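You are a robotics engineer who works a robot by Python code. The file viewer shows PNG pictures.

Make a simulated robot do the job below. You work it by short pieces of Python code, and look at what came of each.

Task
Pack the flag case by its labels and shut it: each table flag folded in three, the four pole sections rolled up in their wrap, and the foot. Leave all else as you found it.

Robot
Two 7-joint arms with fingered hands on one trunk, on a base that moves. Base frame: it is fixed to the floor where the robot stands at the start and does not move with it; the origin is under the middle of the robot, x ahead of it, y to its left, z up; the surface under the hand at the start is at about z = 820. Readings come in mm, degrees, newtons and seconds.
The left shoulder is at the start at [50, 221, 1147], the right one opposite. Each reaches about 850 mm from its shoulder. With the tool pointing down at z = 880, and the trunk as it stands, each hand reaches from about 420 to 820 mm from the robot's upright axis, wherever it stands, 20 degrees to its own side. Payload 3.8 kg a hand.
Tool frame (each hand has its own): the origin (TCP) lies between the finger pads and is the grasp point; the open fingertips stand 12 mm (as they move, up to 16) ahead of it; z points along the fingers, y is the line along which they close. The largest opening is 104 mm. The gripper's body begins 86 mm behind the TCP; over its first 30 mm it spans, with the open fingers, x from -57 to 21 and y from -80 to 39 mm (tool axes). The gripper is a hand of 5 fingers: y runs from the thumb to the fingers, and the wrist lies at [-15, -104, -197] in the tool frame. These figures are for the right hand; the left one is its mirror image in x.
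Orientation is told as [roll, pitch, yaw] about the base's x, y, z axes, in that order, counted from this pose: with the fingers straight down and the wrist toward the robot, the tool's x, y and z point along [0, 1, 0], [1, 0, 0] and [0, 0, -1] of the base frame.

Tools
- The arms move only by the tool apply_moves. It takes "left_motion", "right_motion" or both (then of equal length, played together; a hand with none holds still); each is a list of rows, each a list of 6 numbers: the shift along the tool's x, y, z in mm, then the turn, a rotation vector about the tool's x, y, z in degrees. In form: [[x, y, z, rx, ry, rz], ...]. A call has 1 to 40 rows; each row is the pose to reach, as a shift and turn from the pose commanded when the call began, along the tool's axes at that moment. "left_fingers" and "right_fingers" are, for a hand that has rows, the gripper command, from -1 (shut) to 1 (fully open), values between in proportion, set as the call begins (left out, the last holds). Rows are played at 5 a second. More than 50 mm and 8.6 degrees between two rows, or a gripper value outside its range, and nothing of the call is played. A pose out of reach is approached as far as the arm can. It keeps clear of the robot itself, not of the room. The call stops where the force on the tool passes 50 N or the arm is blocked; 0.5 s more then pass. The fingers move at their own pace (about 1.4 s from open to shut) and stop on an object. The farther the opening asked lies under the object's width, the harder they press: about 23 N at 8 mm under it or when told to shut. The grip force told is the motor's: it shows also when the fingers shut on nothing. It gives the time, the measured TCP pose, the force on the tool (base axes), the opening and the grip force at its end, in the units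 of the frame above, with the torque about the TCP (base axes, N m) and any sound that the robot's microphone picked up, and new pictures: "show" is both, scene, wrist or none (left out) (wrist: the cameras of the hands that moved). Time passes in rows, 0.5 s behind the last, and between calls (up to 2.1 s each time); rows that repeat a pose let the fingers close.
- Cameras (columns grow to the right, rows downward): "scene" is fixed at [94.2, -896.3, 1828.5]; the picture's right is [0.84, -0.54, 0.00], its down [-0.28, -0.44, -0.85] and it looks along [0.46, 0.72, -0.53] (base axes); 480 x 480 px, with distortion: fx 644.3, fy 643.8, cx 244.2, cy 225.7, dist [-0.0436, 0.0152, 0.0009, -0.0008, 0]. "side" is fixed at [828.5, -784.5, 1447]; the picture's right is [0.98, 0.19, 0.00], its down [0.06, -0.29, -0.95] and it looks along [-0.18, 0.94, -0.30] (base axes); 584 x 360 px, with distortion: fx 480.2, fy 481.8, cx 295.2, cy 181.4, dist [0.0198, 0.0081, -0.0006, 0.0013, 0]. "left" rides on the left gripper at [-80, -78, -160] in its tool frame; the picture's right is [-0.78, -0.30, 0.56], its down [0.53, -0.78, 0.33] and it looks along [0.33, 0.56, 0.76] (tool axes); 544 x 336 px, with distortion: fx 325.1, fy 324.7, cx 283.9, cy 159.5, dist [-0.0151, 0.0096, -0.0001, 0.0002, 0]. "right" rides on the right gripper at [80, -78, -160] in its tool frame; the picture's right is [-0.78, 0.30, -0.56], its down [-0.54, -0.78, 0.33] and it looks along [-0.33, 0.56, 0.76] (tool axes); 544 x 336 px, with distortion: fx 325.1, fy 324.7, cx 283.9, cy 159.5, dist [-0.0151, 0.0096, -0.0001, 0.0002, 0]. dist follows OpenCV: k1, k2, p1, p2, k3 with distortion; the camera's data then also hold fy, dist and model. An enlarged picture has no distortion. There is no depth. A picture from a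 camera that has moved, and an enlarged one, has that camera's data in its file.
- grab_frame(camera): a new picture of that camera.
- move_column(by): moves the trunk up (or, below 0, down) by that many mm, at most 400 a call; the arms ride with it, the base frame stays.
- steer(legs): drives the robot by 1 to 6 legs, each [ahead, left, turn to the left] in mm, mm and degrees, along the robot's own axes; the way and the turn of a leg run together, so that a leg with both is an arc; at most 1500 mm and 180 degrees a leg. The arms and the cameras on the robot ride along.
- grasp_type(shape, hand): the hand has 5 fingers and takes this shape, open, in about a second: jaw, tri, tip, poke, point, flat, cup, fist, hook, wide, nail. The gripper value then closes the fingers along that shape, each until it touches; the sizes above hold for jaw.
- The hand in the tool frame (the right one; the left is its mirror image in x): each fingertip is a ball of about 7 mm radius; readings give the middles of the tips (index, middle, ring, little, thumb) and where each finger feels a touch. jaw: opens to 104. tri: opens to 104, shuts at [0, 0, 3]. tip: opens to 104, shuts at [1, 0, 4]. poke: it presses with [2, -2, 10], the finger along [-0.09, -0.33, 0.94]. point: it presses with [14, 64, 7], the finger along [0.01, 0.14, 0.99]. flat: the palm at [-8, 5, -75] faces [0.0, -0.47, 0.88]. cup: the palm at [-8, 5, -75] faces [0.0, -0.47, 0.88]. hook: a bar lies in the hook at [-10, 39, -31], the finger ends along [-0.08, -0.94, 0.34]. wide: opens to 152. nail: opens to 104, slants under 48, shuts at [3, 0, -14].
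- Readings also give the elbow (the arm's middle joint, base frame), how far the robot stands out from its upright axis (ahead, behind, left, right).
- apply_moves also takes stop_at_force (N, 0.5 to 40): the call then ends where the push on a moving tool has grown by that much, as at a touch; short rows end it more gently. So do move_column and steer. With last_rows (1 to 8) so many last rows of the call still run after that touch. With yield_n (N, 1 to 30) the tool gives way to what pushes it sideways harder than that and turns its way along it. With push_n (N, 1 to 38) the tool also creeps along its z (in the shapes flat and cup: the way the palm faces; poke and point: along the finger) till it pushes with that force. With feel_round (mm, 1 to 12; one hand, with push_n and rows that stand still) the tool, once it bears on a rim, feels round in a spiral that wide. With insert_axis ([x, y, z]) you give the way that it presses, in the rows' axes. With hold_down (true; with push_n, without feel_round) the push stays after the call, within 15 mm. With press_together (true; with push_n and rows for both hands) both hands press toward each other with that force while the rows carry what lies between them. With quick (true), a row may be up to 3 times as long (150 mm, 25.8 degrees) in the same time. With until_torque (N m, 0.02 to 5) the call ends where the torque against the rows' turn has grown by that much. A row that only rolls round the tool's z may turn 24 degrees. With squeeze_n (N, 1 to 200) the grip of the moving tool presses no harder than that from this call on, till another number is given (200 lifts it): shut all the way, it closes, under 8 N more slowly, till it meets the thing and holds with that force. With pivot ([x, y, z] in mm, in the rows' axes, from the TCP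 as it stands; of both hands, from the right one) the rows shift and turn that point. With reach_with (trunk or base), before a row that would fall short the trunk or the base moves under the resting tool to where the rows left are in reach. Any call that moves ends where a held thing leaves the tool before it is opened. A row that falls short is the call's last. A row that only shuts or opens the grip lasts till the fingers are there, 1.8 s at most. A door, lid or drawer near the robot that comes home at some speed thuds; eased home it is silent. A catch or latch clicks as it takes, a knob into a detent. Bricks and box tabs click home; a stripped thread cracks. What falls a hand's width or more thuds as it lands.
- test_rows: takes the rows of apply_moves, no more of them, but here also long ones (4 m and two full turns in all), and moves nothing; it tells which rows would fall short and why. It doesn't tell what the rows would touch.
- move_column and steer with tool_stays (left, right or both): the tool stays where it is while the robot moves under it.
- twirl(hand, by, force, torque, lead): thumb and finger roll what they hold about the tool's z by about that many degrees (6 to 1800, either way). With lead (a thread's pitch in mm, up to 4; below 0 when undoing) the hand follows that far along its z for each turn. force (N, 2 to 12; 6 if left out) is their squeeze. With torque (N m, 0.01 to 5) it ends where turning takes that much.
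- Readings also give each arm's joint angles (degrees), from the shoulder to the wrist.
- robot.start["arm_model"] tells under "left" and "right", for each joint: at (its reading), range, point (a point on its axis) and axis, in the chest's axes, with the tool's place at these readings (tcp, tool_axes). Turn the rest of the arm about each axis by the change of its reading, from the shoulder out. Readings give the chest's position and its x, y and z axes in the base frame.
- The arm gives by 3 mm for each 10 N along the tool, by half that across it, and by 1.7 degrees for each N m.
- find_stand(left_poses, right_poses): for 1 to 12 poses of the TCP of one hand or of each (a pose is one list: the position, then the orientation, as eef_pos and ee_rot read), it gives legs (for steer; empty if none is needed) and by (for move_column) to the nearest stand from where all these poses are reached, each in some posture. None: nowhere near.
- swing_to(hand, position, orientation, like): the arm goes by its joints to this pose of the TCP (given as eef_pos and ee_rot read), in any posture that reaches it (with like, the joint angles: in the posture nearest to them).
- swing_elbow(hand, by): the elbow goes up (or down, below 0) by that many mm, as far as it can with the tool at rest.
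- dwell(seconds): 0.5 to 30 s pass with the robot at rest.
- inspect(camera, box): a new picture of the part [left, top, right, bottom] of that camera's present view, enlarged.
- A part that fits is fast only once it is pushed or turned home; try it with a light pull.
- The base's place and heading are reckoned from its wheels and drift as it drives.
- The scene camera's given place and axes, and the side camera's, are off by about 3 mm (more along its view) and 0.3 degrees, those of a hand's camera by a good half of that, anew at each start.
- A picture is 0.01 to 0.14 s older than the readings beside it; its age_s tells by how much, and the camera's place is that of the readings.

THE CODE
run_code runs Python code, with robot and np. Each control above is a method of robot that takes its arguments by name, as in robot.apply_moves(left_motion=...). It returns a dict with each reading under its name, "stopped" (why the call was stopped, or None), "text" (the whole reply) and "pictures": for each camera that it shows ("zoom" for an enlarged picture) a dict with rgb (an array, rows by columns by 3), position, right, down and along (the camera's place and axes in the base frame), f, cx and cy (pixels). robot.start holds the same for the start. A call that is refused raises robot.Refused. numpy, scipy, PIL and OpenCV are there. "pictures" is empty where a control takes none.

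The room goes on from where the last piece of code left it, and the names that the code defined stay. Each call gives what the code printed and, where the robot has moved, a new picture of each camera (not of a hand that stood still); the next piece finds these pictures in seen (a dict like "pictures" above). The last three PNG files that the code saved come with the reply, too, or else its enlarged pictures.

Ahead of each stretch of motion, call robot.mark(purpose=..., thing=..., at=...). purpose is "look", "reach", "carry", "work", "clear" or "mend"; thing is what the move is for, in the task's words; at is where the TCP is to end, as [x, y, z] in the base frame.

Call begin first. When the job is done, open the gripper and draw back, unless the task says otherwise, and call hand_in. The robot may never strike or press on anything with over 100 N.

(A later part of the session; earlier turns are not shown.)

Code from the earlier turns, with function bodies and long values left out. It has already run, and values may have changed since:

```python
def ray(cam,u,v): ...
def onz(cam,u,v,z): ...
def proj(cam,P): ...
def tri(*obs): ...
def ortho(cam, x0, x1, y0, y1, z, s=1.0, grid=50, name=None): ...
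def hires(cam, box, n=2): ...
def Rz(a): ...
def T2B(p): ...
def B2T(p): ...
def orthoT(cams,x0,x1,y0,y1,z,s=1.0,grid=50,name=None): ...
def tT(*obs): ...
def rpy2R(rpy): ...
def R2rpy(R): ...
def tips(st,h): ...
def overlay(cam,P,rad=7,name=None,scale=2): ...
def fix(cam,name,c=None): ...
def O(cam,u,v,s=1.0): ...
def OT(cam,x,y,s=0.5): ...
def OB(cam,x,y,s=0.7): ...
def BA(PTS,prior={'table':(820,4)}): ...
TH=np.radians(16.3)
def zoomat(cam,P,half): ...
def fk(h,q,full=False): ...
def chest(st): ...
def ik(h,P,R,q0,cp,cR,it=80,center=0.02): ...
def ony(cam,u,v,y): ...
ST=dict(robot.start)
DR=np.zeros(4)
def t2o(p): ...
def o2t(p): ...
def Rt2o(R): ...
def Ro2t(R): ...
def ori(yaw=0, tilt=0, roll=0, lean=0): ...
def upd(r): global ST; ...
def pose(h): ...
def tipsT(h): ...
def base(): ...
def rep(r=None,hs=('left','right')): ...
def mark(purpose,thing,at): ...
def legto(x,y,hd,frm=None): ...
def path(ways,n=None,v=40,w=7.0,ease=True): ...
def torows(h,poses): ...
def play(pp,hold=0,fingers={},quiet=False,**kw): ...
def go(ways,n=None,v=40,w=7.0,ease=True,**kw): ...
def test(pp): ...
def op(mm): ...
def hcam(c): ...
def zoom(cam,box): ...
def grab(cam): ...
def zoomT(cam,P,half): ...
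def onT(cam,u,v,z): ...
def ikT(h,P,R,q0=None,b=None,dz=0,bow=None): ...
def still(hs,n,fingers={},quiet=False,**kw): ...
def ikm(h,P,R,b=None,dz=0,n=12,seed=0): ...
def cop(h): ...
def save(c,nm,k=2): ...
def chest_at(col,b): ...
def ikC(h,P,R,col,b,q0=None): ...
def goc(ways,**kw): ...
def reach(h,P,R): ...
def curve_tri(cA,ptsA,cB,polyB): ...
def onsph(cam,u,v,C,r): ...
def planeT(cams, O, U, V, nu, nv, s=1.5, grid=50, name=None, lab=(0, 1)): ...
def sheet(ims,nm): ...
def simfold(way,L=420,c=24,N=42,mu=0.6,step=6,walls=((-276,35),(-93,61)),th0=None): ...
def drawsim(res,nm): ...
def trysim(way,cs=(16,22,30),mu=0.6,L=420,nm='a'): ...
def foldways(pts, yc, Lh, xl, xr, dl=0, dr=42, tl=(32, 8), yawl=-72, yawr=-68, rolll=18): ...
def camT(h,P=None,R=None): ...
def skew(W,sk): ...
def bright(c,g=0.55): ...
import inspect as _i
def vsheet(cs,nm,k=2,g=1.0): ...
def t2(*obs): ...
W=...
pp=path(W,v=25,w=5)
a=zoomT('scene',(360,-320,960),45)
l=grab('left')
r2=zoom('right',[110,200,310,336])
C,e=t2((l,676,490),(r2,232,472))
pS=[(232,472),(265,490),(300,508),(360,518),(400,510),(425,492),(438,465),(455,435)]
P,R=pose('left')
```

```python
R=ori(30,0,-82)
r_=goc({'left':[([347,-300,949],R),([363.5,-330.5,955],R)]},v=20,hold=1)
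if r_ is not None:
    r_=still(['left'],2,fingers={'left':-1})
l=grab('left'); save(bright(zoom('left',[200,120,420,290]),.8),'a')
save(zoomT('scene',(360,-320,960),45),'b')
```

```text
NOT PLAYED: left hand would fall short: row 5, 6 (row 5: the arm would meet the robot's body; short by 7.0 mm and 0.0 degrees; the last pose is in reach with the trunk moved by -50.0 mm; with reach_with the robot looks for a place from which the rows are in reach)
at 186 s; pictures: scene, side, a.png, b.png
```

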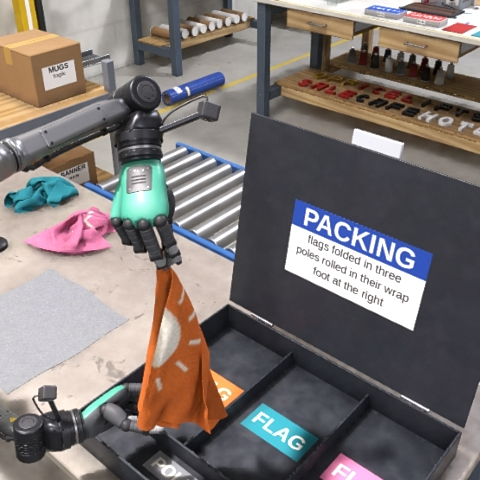

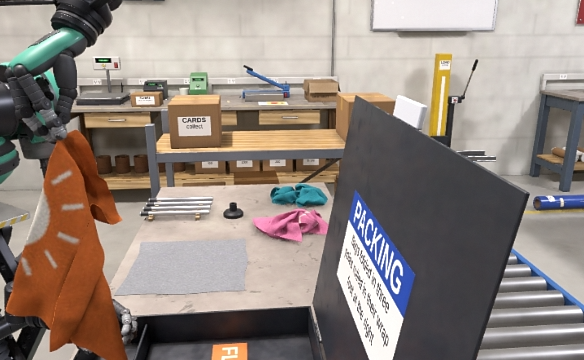

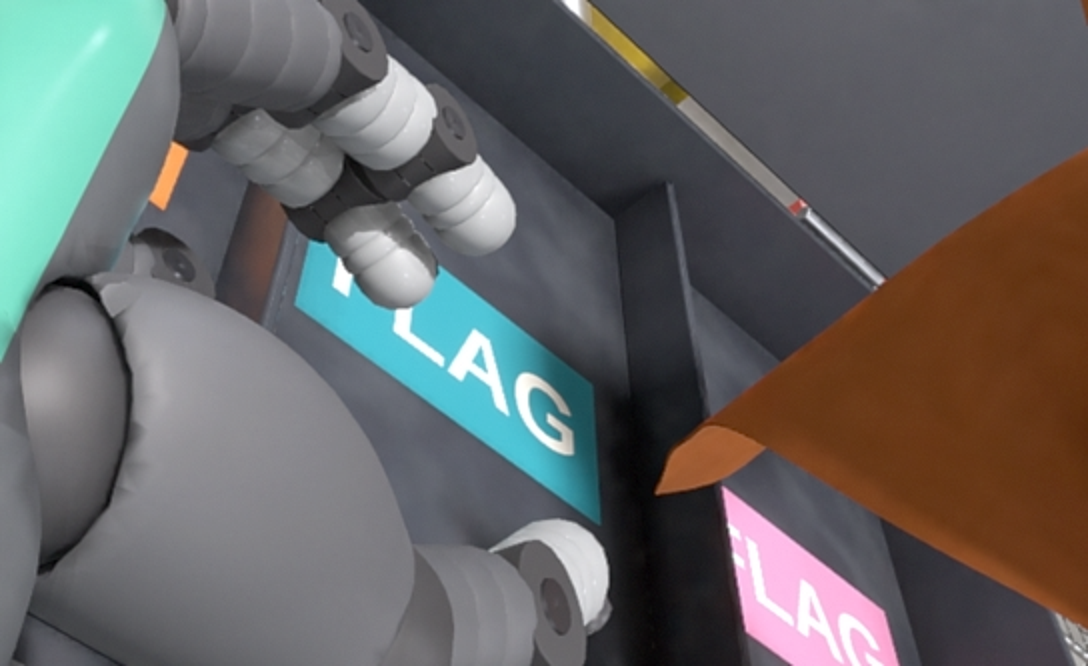

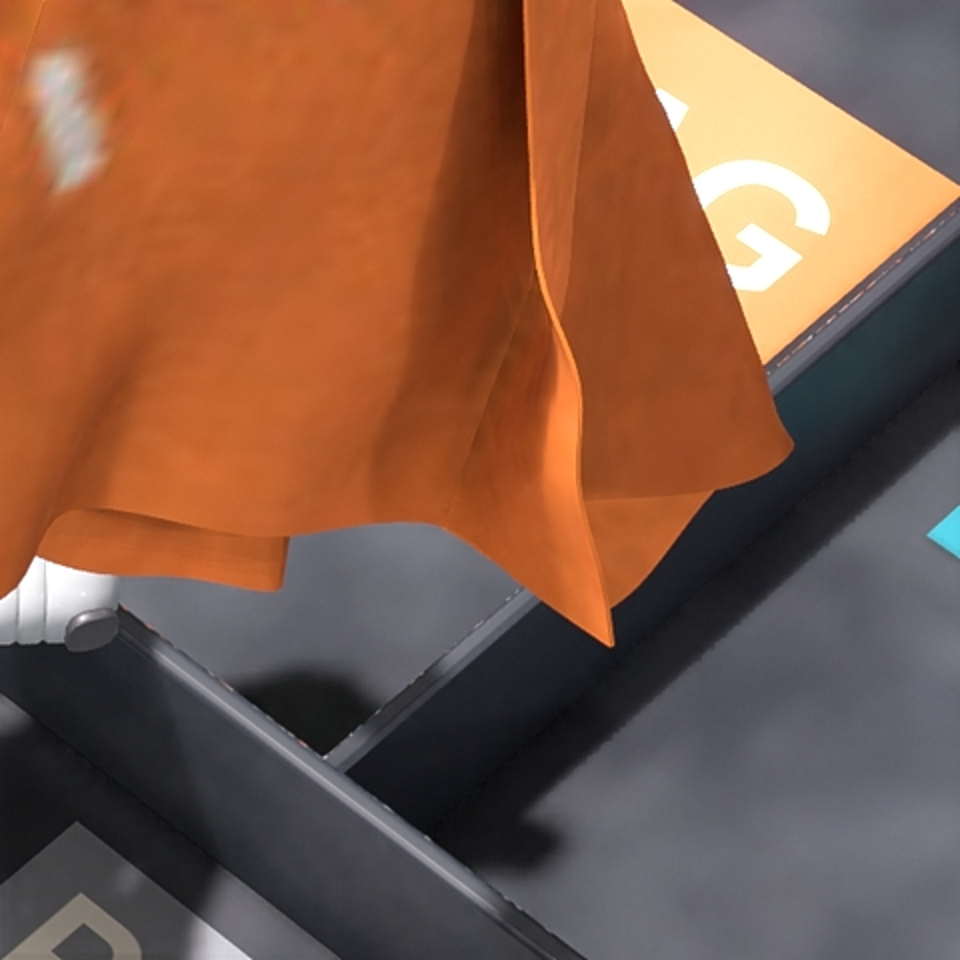

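```python
def tst(W,**k):
    pp=path(W,**k);return robot.test_rows(**{h+'_motion':torows(h,l) for h,l in pp.items()})['text'].split('\n')[0][:330]
for yaw in (26,22,18):
    R=ori(yaw,0,-82);print(yaw,tst({'left':[([347,-300,949],ori((30+yaw)/2,0,-82)),([363.5,-330.5,955],R)]},v=20))
Pr,Rr=pose('right')
for d in ([-8,20,0],[0,20,0],[-15,25,0]):
    R=ori(28,0,-82);d=np.array(d)
    print(d,tst({'left':[(np.array([347,-300,949])+d/2,R),(np.array([363.5,-330.5,955])+d,R)],'right':[(Pr+d*.7,Rr),(Pr+d,Rr)]},v=20))
```

```text
26 every row is in reach
22 every row is in reach
18 every row is in reach
[-8 20  0] every row is in reach
[ 0 20  0] every row is in reach
[-15  25   0] every row is in reach
at 186 s; pictures: scene, side
```

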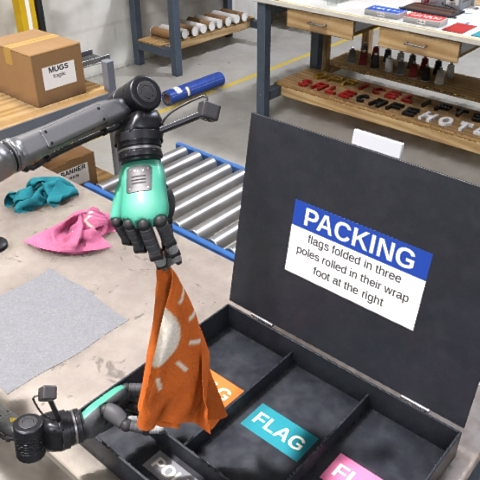

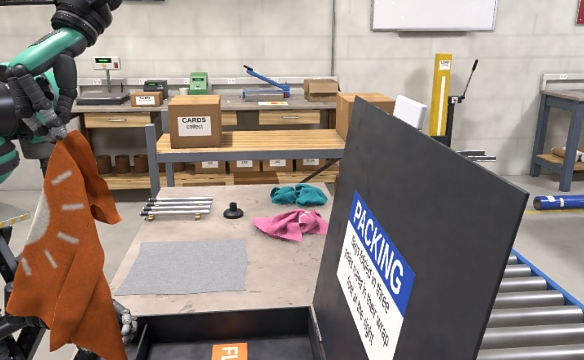

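```python
R=ori(25,0,-82)
r_=goc({'left':[([345,-301,948],ori(27,0,-82)),([363,-331,954],R)]},v=20,hold=1)
if r_ is not None:
    r_=still(['left'],2,fingers={'left':-1})
l=grab('left'); save(bright(zoom('left',[200,120,420,290]),.8),'a')
save(zoomT('scene',(360,-320,960),45),'b')
```

```text
| left joints allow a turn about the tool's z of: [0.0, -50.0]
left P [ 362.  -331.   953.7] rpy [-81.8  -0.2  25.1] F [0.2, -0.3, -0.3] w 42.9 g 0.1 q [15, -3, -45, 76, -76, -52, 172]
base [-72.7  33.7 -34.9] chest [ -89.6   46.3 1286.4] bow 1.6 t 187.9
  | left_mean force: [-0.03, 0.0, -0.11]
  | right_mean force: [0.11, 0.02, -0.28]
  | left joints allow a turn about the tool's z of: [0.0, -50.0]
left P [ 361.7 -330.6  953.7] rpy [-81.8  -0.2  25.1] F [-0.4, 0.6, -0.5] w 0.0 g 20.7 q [15, -3, -45, 76, -76, -52, 172]
base [-72.7  33.7 -34.9] chest [ -89.8   46.4 1286.4] bow 1.6 t 190.2
at 191 s; pictures: scene, left, side, a.png, b.png
```

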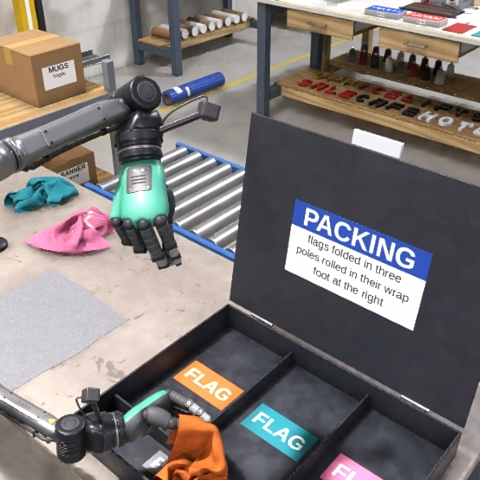

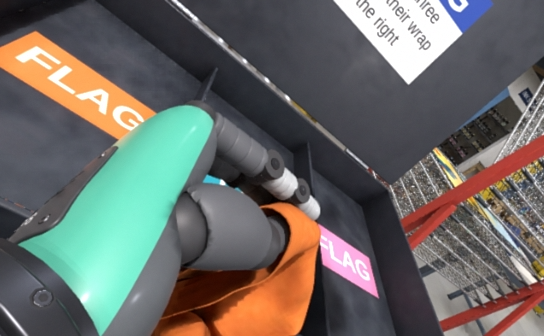

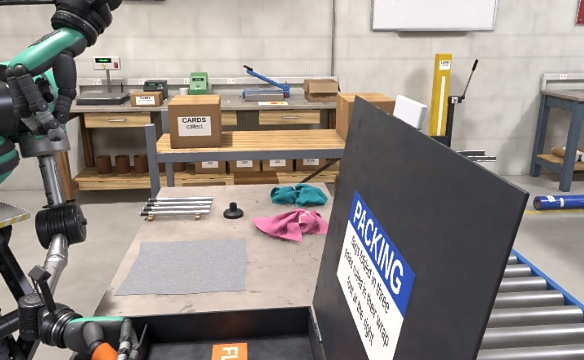

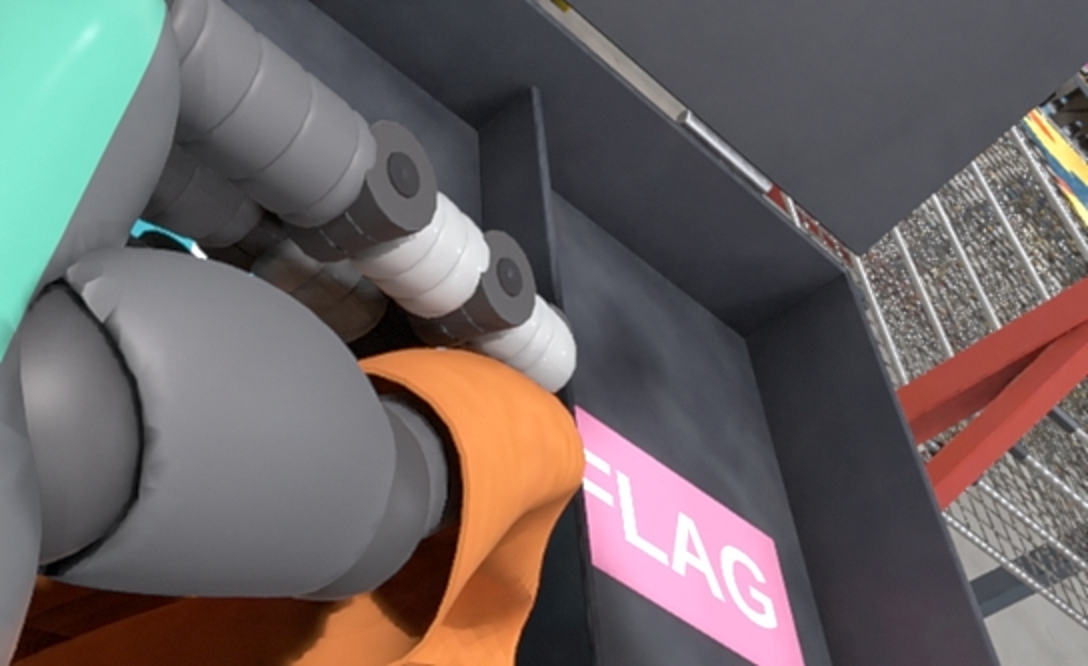

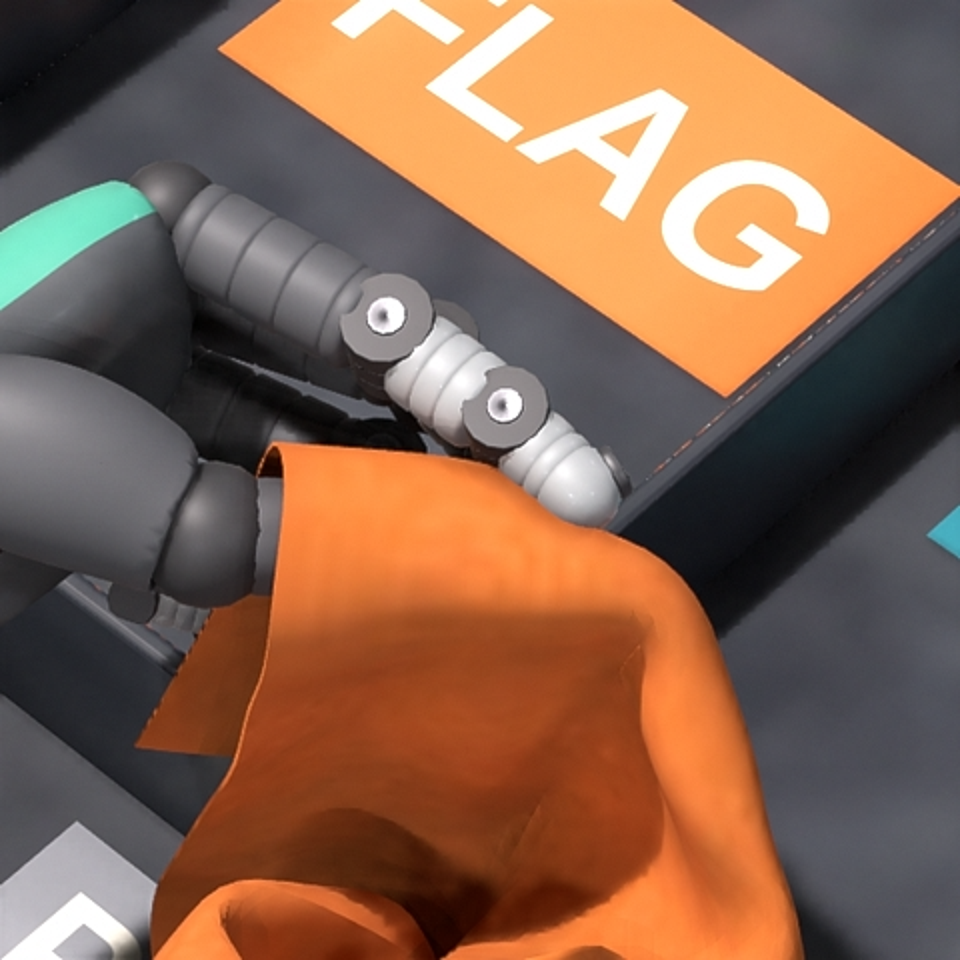

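```python
r=grab('right'); save(bright(r,.8),'a')
save(zoom('scene',[110,370,250,480]),'b')
print(ST['left_fingertips'],ST['right_fingertips'],ST.get('left_touch'),ST.get('right_touch'))
print(r_['text'])
save(bright(grab('left'),.8),'c')
```

```text
[[-10.5, 2.8, 4.4], [7.7, 2.4, 6.2], [25.0, -7.1, -55.1], [36.0, -8.3, -62.6], [0.3, -9.1, 4.1]] [[7.7, 1.6, 2.9], [-12.2, 2.7, 4.2], [-26.0, -6.3, -60.7], [-36.9, -7.1, -66.5], [-0.7, 2.9, -0.2]] [None, None, None, None, [-2.1, -12.8, 12.1]] [None, None, None, None, [-4.9, -18.0, 11.9]]
clock: 190.2
left_eef_pos: [440.0, -215.8, 953.7]
left_ee_rot: [-81.8, -0.2, 41.4]
left_ft_force: [-0.4, 0.6, -0.5]
left_mean force: [-0.03, 0.0, -0.11]
left_wrist_torque: [0.02, 0.0, -0.02]
left_gripper_width: 0.0
left_gripper_force: 20.7
left_shape: tri
left_fingertips: [[-10.5, 2.8, 4.4], [7.7, 2.4, 6.2], [25.0, -7.1, -55.1], [36.0, -8.3, -62.6], [0.3, -9.1, 4.1]]
left_joint angles: [14.9, -3.1, -45.1, 76.5, -76.2, -51.7, 172.4]
left_elbow: [81.3, 156.6, 1006.1]
right_eef_pos: [396.9, -223.0, 1319.1]
right_ee_rot: [10.1, 0.1, -123.5]
right_ft_force: [-0.6, 0.6, 0.0]
right_mean force: [0.11, 0.02, -0.28]
right_wrist_torque: [0.0, 0.0, -0.03]
right_gripper_width: 0.0
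right_gripper_force: 23.3
right_shape: tri
right_fingertips: [[7.7, 1.6, 2.9], [-12.2, 2.7, 4.2], [-26.0, -6.3, -60.7], [-36.9, -7.1, -66.5], [-0.7, 2.9, -0.2]]
right_joint angles: [135.8, -11.5, -138.4, 44.0, -54.1, 115.2, -43.3]
right_elbow: [99.6, -201.4, 1467.1]
left joints allow a turn about the tool's z of: [0.0, -50.0]
trunk travel left (down, up): [-356.0, 100.0]
robot x, y, heading: [-79.2, 11.9, -18.6]
stands out: [581.0, 365.0, 345.0, 354.0]
chest position: [-99.2, 19.3, 1286.4]
chest axes: [[0.9476, -0.3183, -0.0282], [0.3184, 0.948, 0.0], [0.0267, -0.009, 0.9996]]
at 193 s; pictures: a.png, b.png, c.png
```

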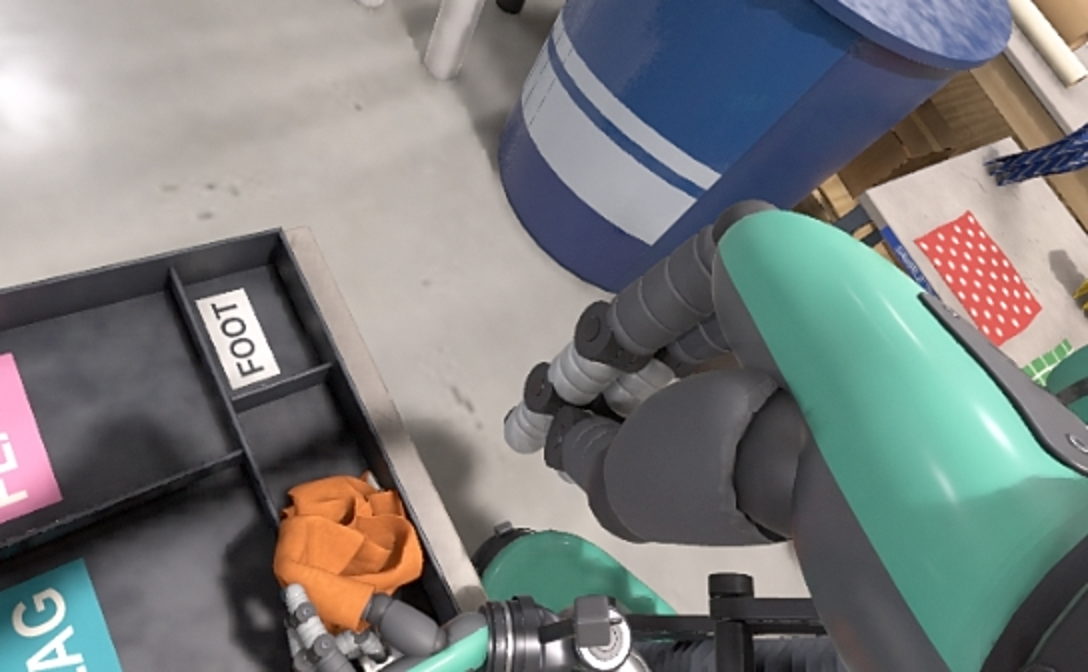

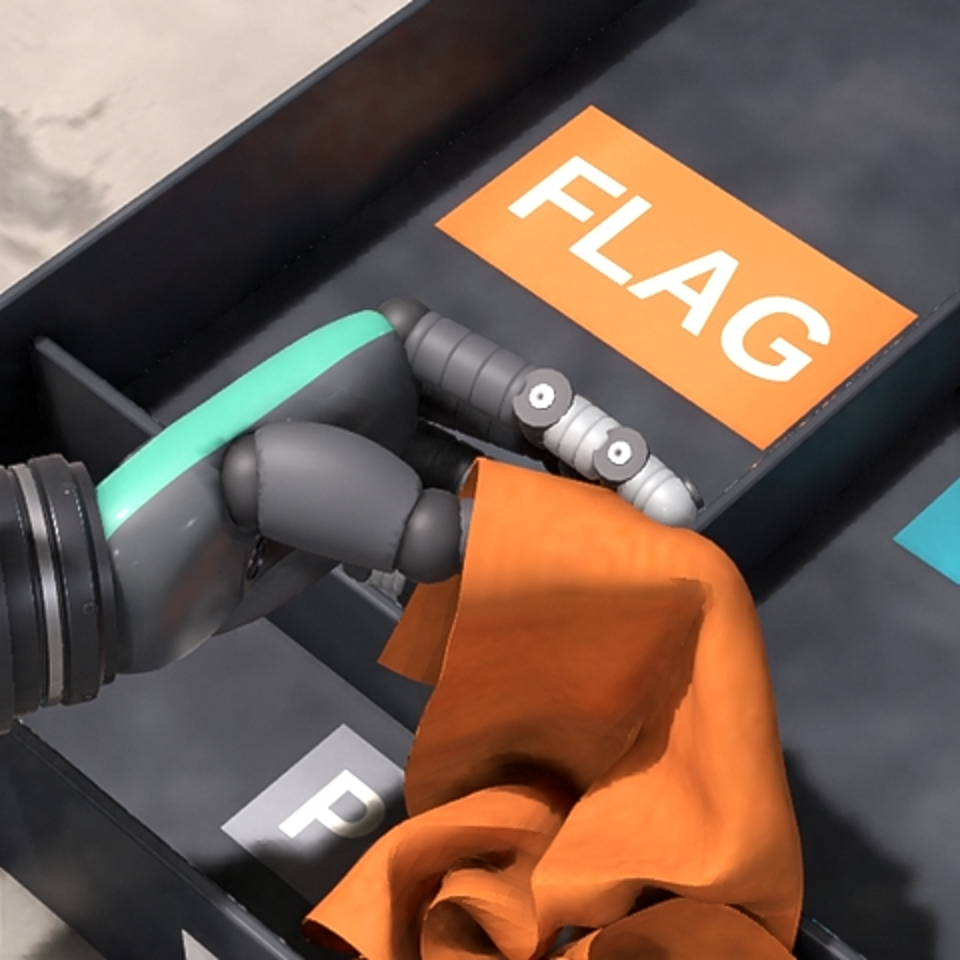

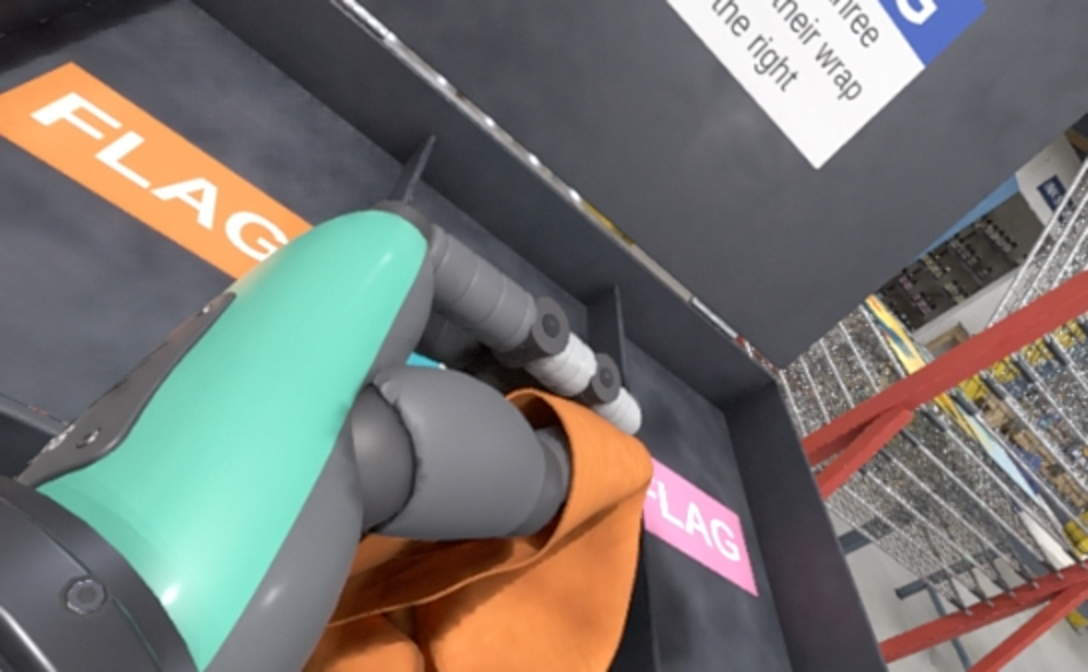

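```python
print(ikT('right',[280,-400,1090],ori(-55,0,80),[10,10,-20,110,18,-29,58]))
print(ikT('right',[380,-290,1080],ori(-55,0,80),[10,10,-20,110,18,-29,58]))
print(ikT('right',[430,-250,1340],ori(-15,15,0),[70,30,-58,100,40,-80,60]))
print(ikT('left',[440,-240,1340],ori(-55,15,10),[70,30,-58,100,40,-80,60]))
print(ikT('left',[440,-180,1080],ori(-15,0,-80),[10,10,-20,110,18,-29,58]))
W={'left':[([385,-300,1040],ori(5,0,-62)),([420,-255,1200],ori(-30,8,-22)),([440,-240,1345],ori(-55,15,10))]}
q=ST['left_joint angles']
for P,R in path(W,v=32,w=6)['left'][::3]:
    q,e,an,el=ikT('left',P,R,q);print(P.round(),q.round(),e,an,el.round())
print(robot.swing_to.__doc__)
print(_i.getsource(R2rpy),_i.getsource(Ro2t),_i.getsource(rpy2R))
```

```text
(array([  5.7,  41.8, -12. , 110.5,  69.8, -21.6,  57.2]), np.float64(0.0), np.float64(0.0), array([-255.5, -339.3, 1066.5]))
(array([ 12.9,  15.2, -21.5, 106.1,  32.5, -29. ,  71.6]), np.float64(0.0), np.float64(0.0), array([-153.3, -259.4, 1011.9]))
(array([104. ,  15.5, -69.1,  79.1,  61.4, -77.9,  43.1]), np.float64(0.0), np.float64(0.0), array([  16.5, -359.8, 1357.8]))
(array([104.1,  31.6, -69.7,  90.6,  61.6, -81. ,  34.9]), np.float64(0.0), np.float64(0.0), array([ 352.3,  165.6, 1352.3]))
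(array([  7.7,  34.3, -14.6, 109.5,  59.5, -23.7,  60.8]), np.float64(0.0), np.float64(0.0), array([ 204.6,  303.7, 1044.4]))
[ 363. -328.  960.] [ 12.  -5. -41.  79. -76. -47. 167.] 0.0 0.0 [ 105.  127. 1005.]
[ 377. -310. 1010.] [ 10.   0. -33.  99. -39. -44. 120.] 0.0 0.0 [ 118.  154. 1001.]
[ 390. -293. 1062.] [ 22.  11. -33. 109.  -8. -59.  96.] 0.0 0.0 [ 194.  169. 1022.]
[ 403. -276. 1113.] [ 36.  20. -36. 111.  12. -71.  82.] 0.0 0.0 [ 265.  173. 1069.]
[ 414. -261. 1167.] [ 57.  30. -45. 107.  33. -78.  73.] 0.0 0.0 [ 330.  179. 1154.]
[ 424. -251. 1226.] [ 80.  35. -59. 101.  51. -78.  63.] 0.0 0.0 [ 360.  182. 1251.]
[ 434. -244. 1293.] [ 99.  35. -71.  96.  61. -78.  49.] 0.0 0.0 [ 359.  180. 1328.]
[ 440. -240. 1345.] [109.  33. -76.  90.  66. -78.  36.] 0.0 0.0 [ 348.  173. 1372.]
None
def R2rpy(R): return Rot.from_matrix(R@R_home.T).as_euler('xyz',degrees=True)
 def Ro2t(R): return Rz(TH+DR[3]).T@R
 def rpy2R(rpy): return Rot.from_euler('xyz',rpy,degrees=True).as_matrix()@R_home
at 193 s; pictures: none, as the robot has not moved
```

```python
def swing(h,P,R,like=None):
    Rb=Rz(TH+DR[3])@R
    kw=dict(hand=h,position=[float(v) for v in t2o(P)],orientation=[float(v) for v in R2rpy(Rb)])
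    if like is not None: kw['like']=[float(v) for v in like]
    r=upd(robot.swing_to(**kw));rep(r,[h]);return r
mark('mend','orange flag',[440,-240,1345])
r_=swing('right',[250,-450,1140],ori(-55,0,75),[10,45,-12,110,70,-22,57])
W={'left':[([385,-300,1040],ori(5,0,-62)),([420,-255,1200],ori(-30,8,-22)),([440,-240,1345],ori(-55,15,10))],
   'right':[([255,-440,1130],ori(-55,0,76)),([262,-425,1110],ori(-55,0,78)),([270,-405,1090],ori(-55,0,80))]}
r_=goc(W,v=32,w=6.5,hold=4,fingers={'right':op(44)})
print(ST['left_fingertips'])
a=zoomT('scene',(430,-250,1120),130); save(a,'a')
b_=zoomT('side',(430,-250,1120),150); save(b_,'b')
l=grab('left'); r=grab('right'); vsheet([l,r],'c',g=.8)
```

```text
right P [ 249.5 -449.2 1140.8] rpy [ 75.2   0.1 -54.9] F [-0.1, -0.1, -0.7] w 0.0 g 22.8 q [12, 65, -16, 112, 83, -18, 63]
base [-72.7  33.7 -34.9] chest [ -89.9   46.3 1286.8] bow 1.6 t 197.1
  | left_mean force: [0.19, -0.26, -0.17]
  | right_mean force: [-0.06, -0.11, -0.34]
  | left joints allow a turn about the tool's z of: [90.0, -110.0]
  | right joints allow a turn about the tool's z of: [150.0, 0.0]
left P [ 441.3 -240.9 1345.7] rpy [  9.7 -15.2 -55.1] F [0.0, -0.3, -0.7] w 0.0 g 23.5 q [89, 23, -48, 90, 47, -93, 26]
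right P [ 270.5 -405.4 1088.1] rpy [ 79.5   0.1 -54.9] F [-0.1, 0.9, -0.1] w 43.6 g 0.0 q [8, 54, -20, 111, 70, -13, 66]
base [-72.7  33.7 -34.9] chest [ -90.3   44.7 1284.1] bow 1.7 t 202.1
[[-14.0, 5.5, 4.5], [9.4, -9.5, -1.3], [25.5, -4.8, -65.3], [36.6, -5.1, -71.4], [-4.8, 0.3, 1.5]]
at 203 s; pictures: scene, right, left, side, a.png, b.png, c.png
```

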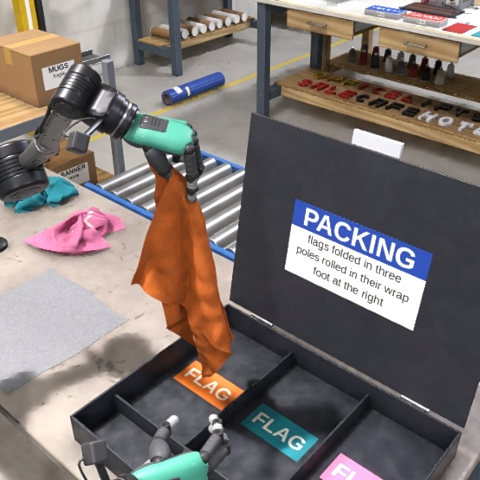

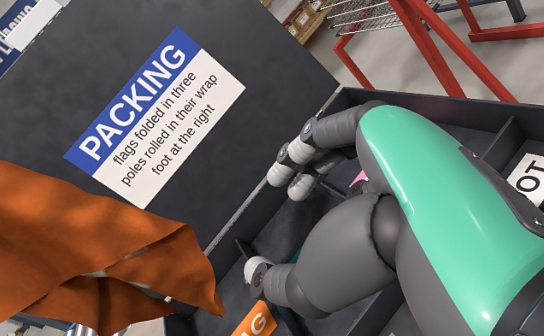

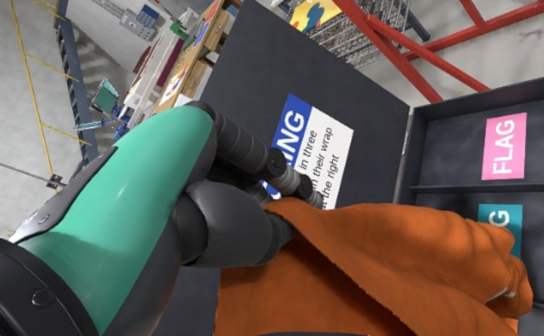

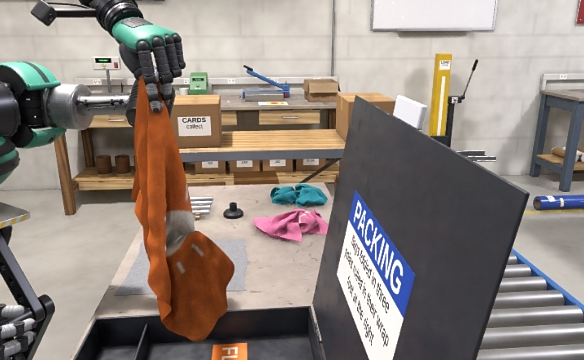

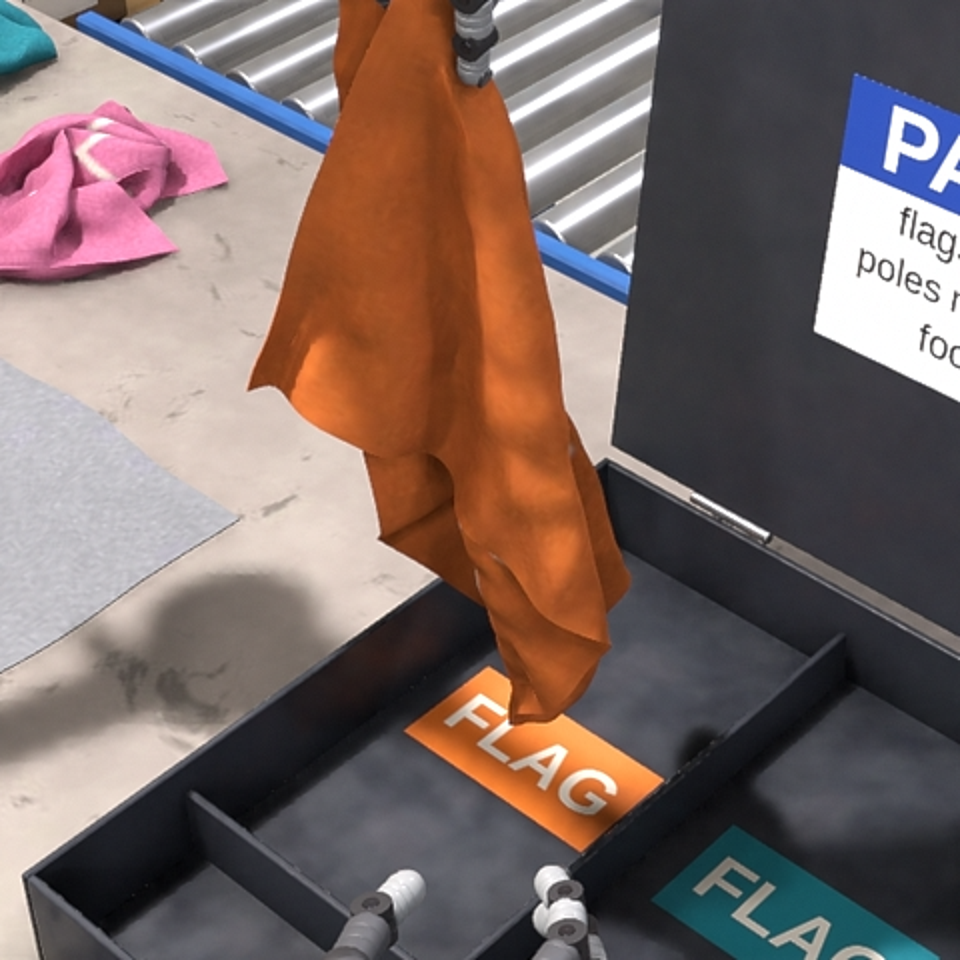

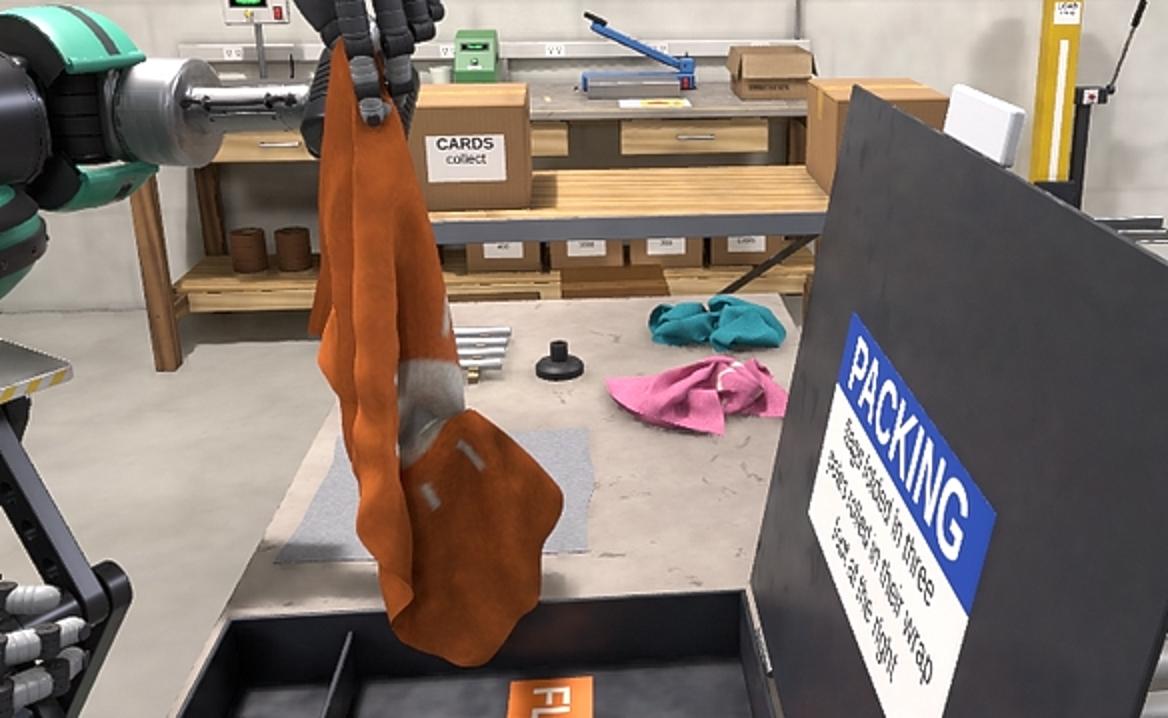

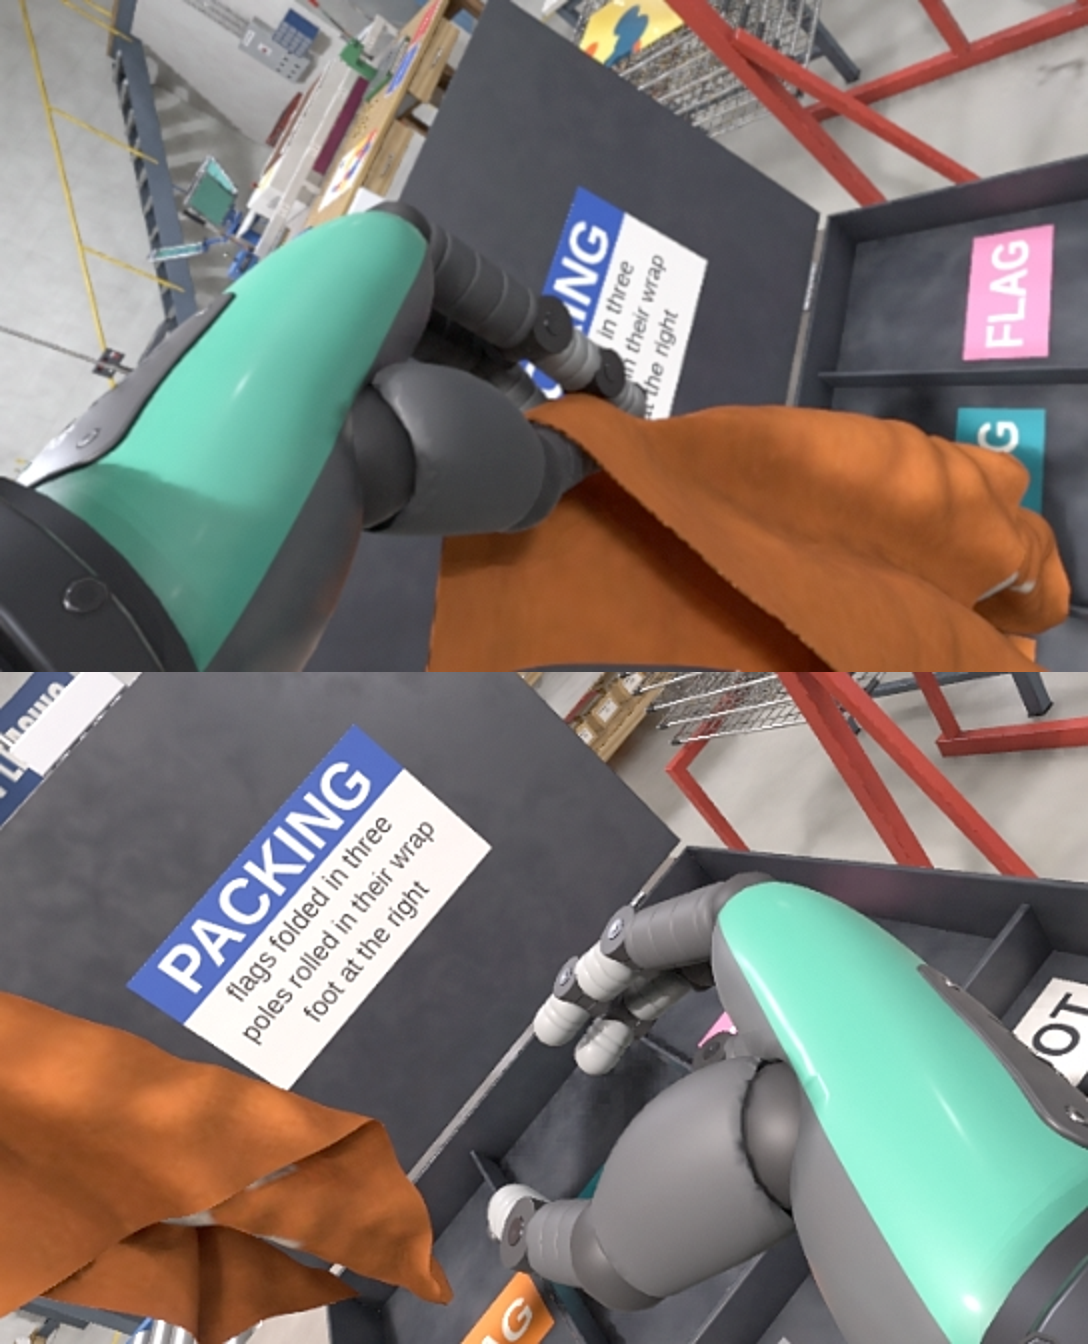

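```python
a=zoomT('scene',(430,-250,1150),135); save(a,'a')
b_=zoomT('side',(430,-250,1150),170); save(b_,'b')
l=grab('left'); r=grab('right'); vsheet([l,r],'c',g=.8)
```

```text
at 204 s; pictures: a.png, b.png, c.png
```

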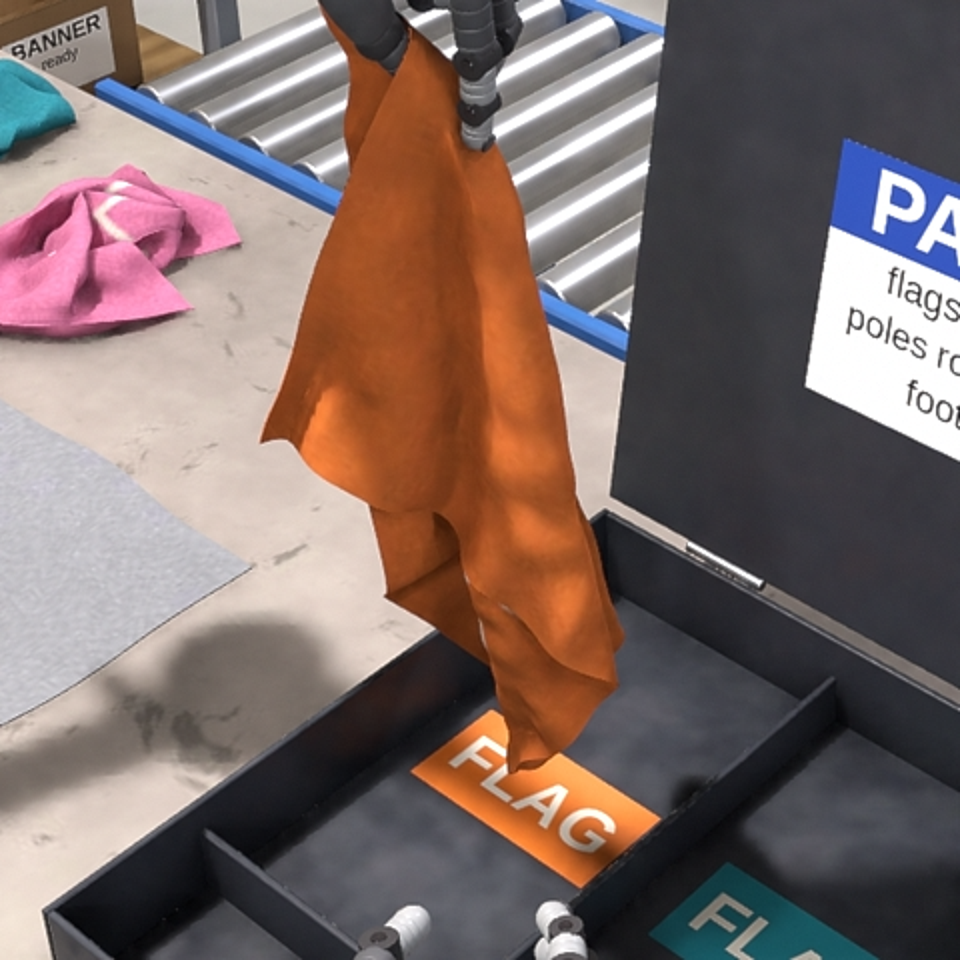

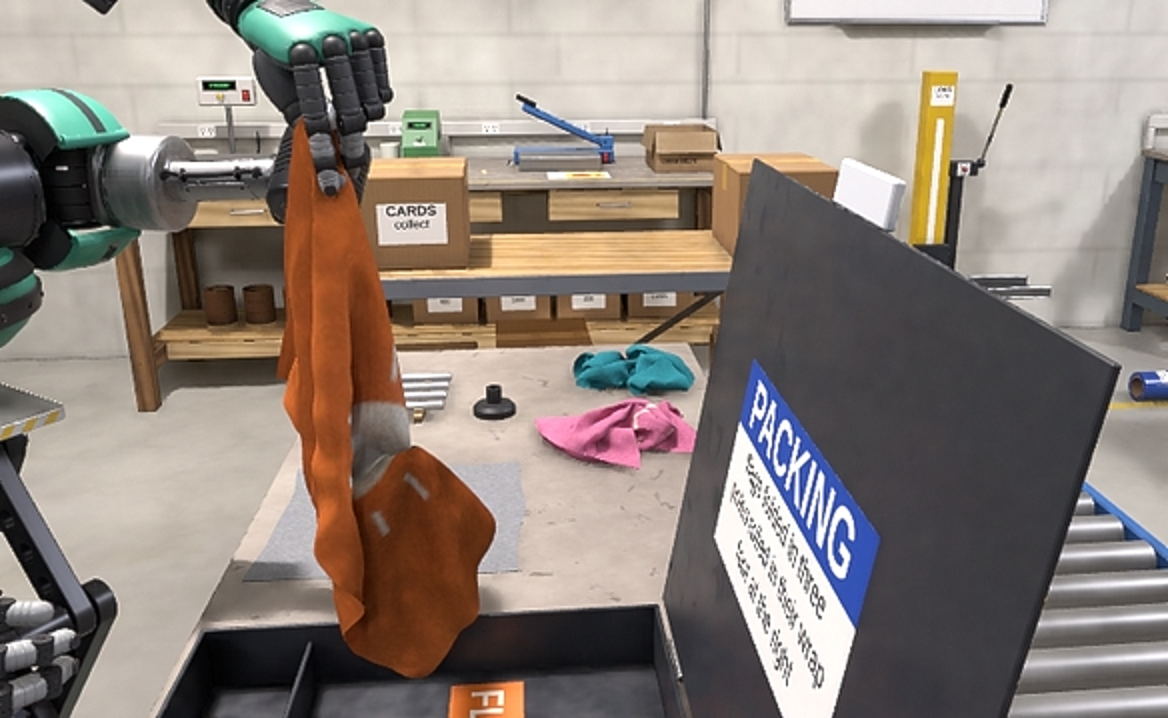

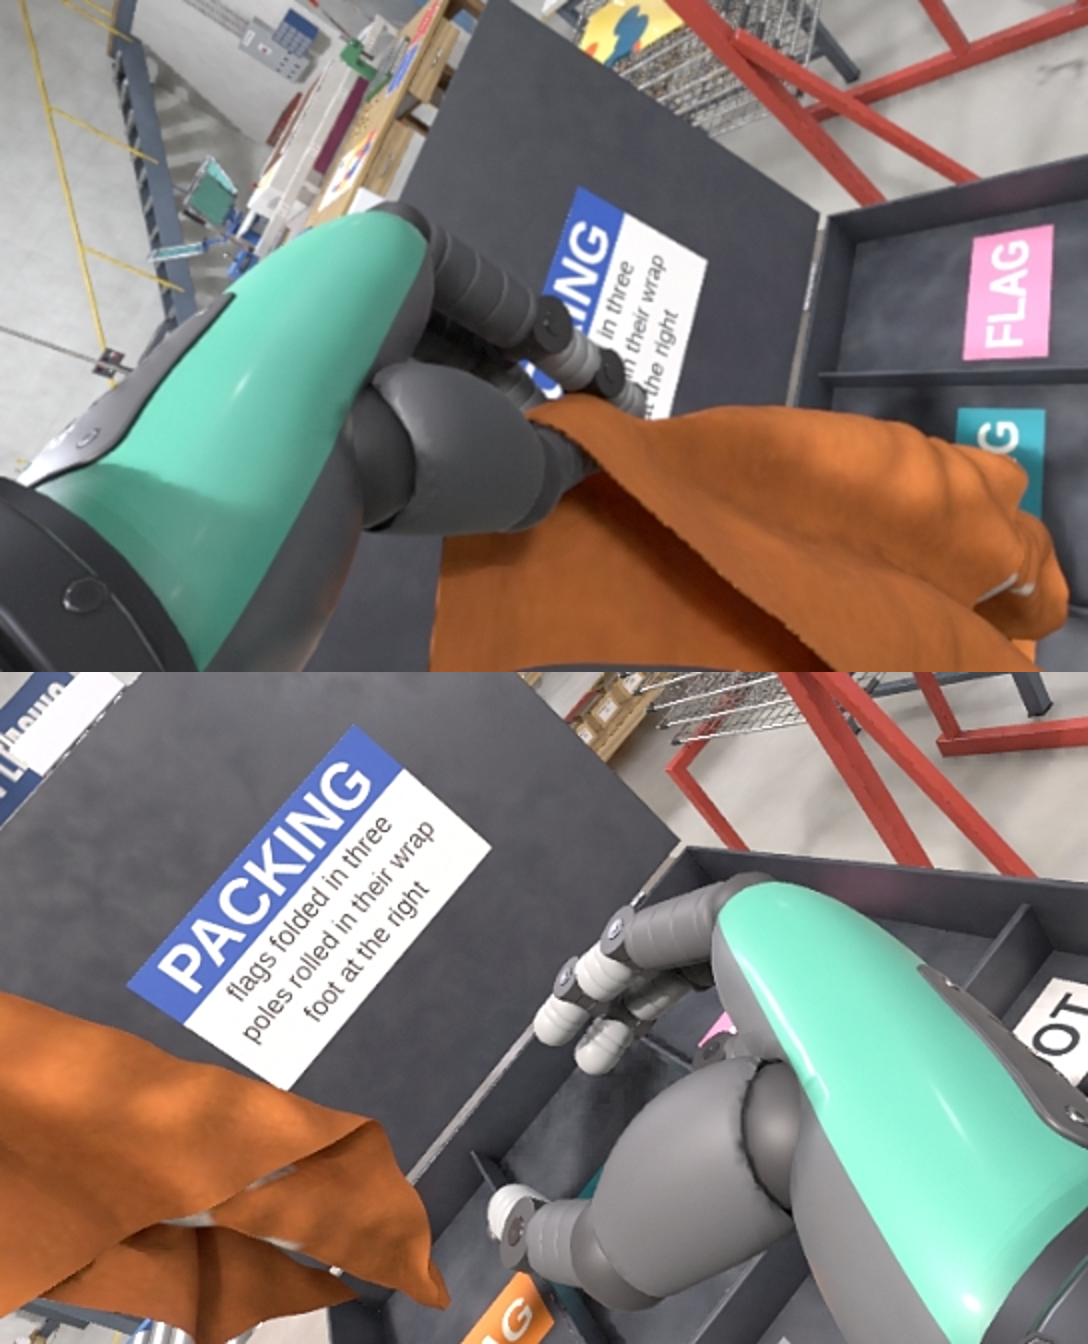

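```python
a2=zoomT('scene',(450,-240,1020),60); save(a2,'a')
b2=zoomT('side',(450,-240,1040),75); save(bright(b2,.8),'b')
r2=zoom('right',[0,190,240,336]); save(bright(r2,.7),'c')
```

```text
at 204 s; pictures: a.png, b.png, c.png
```

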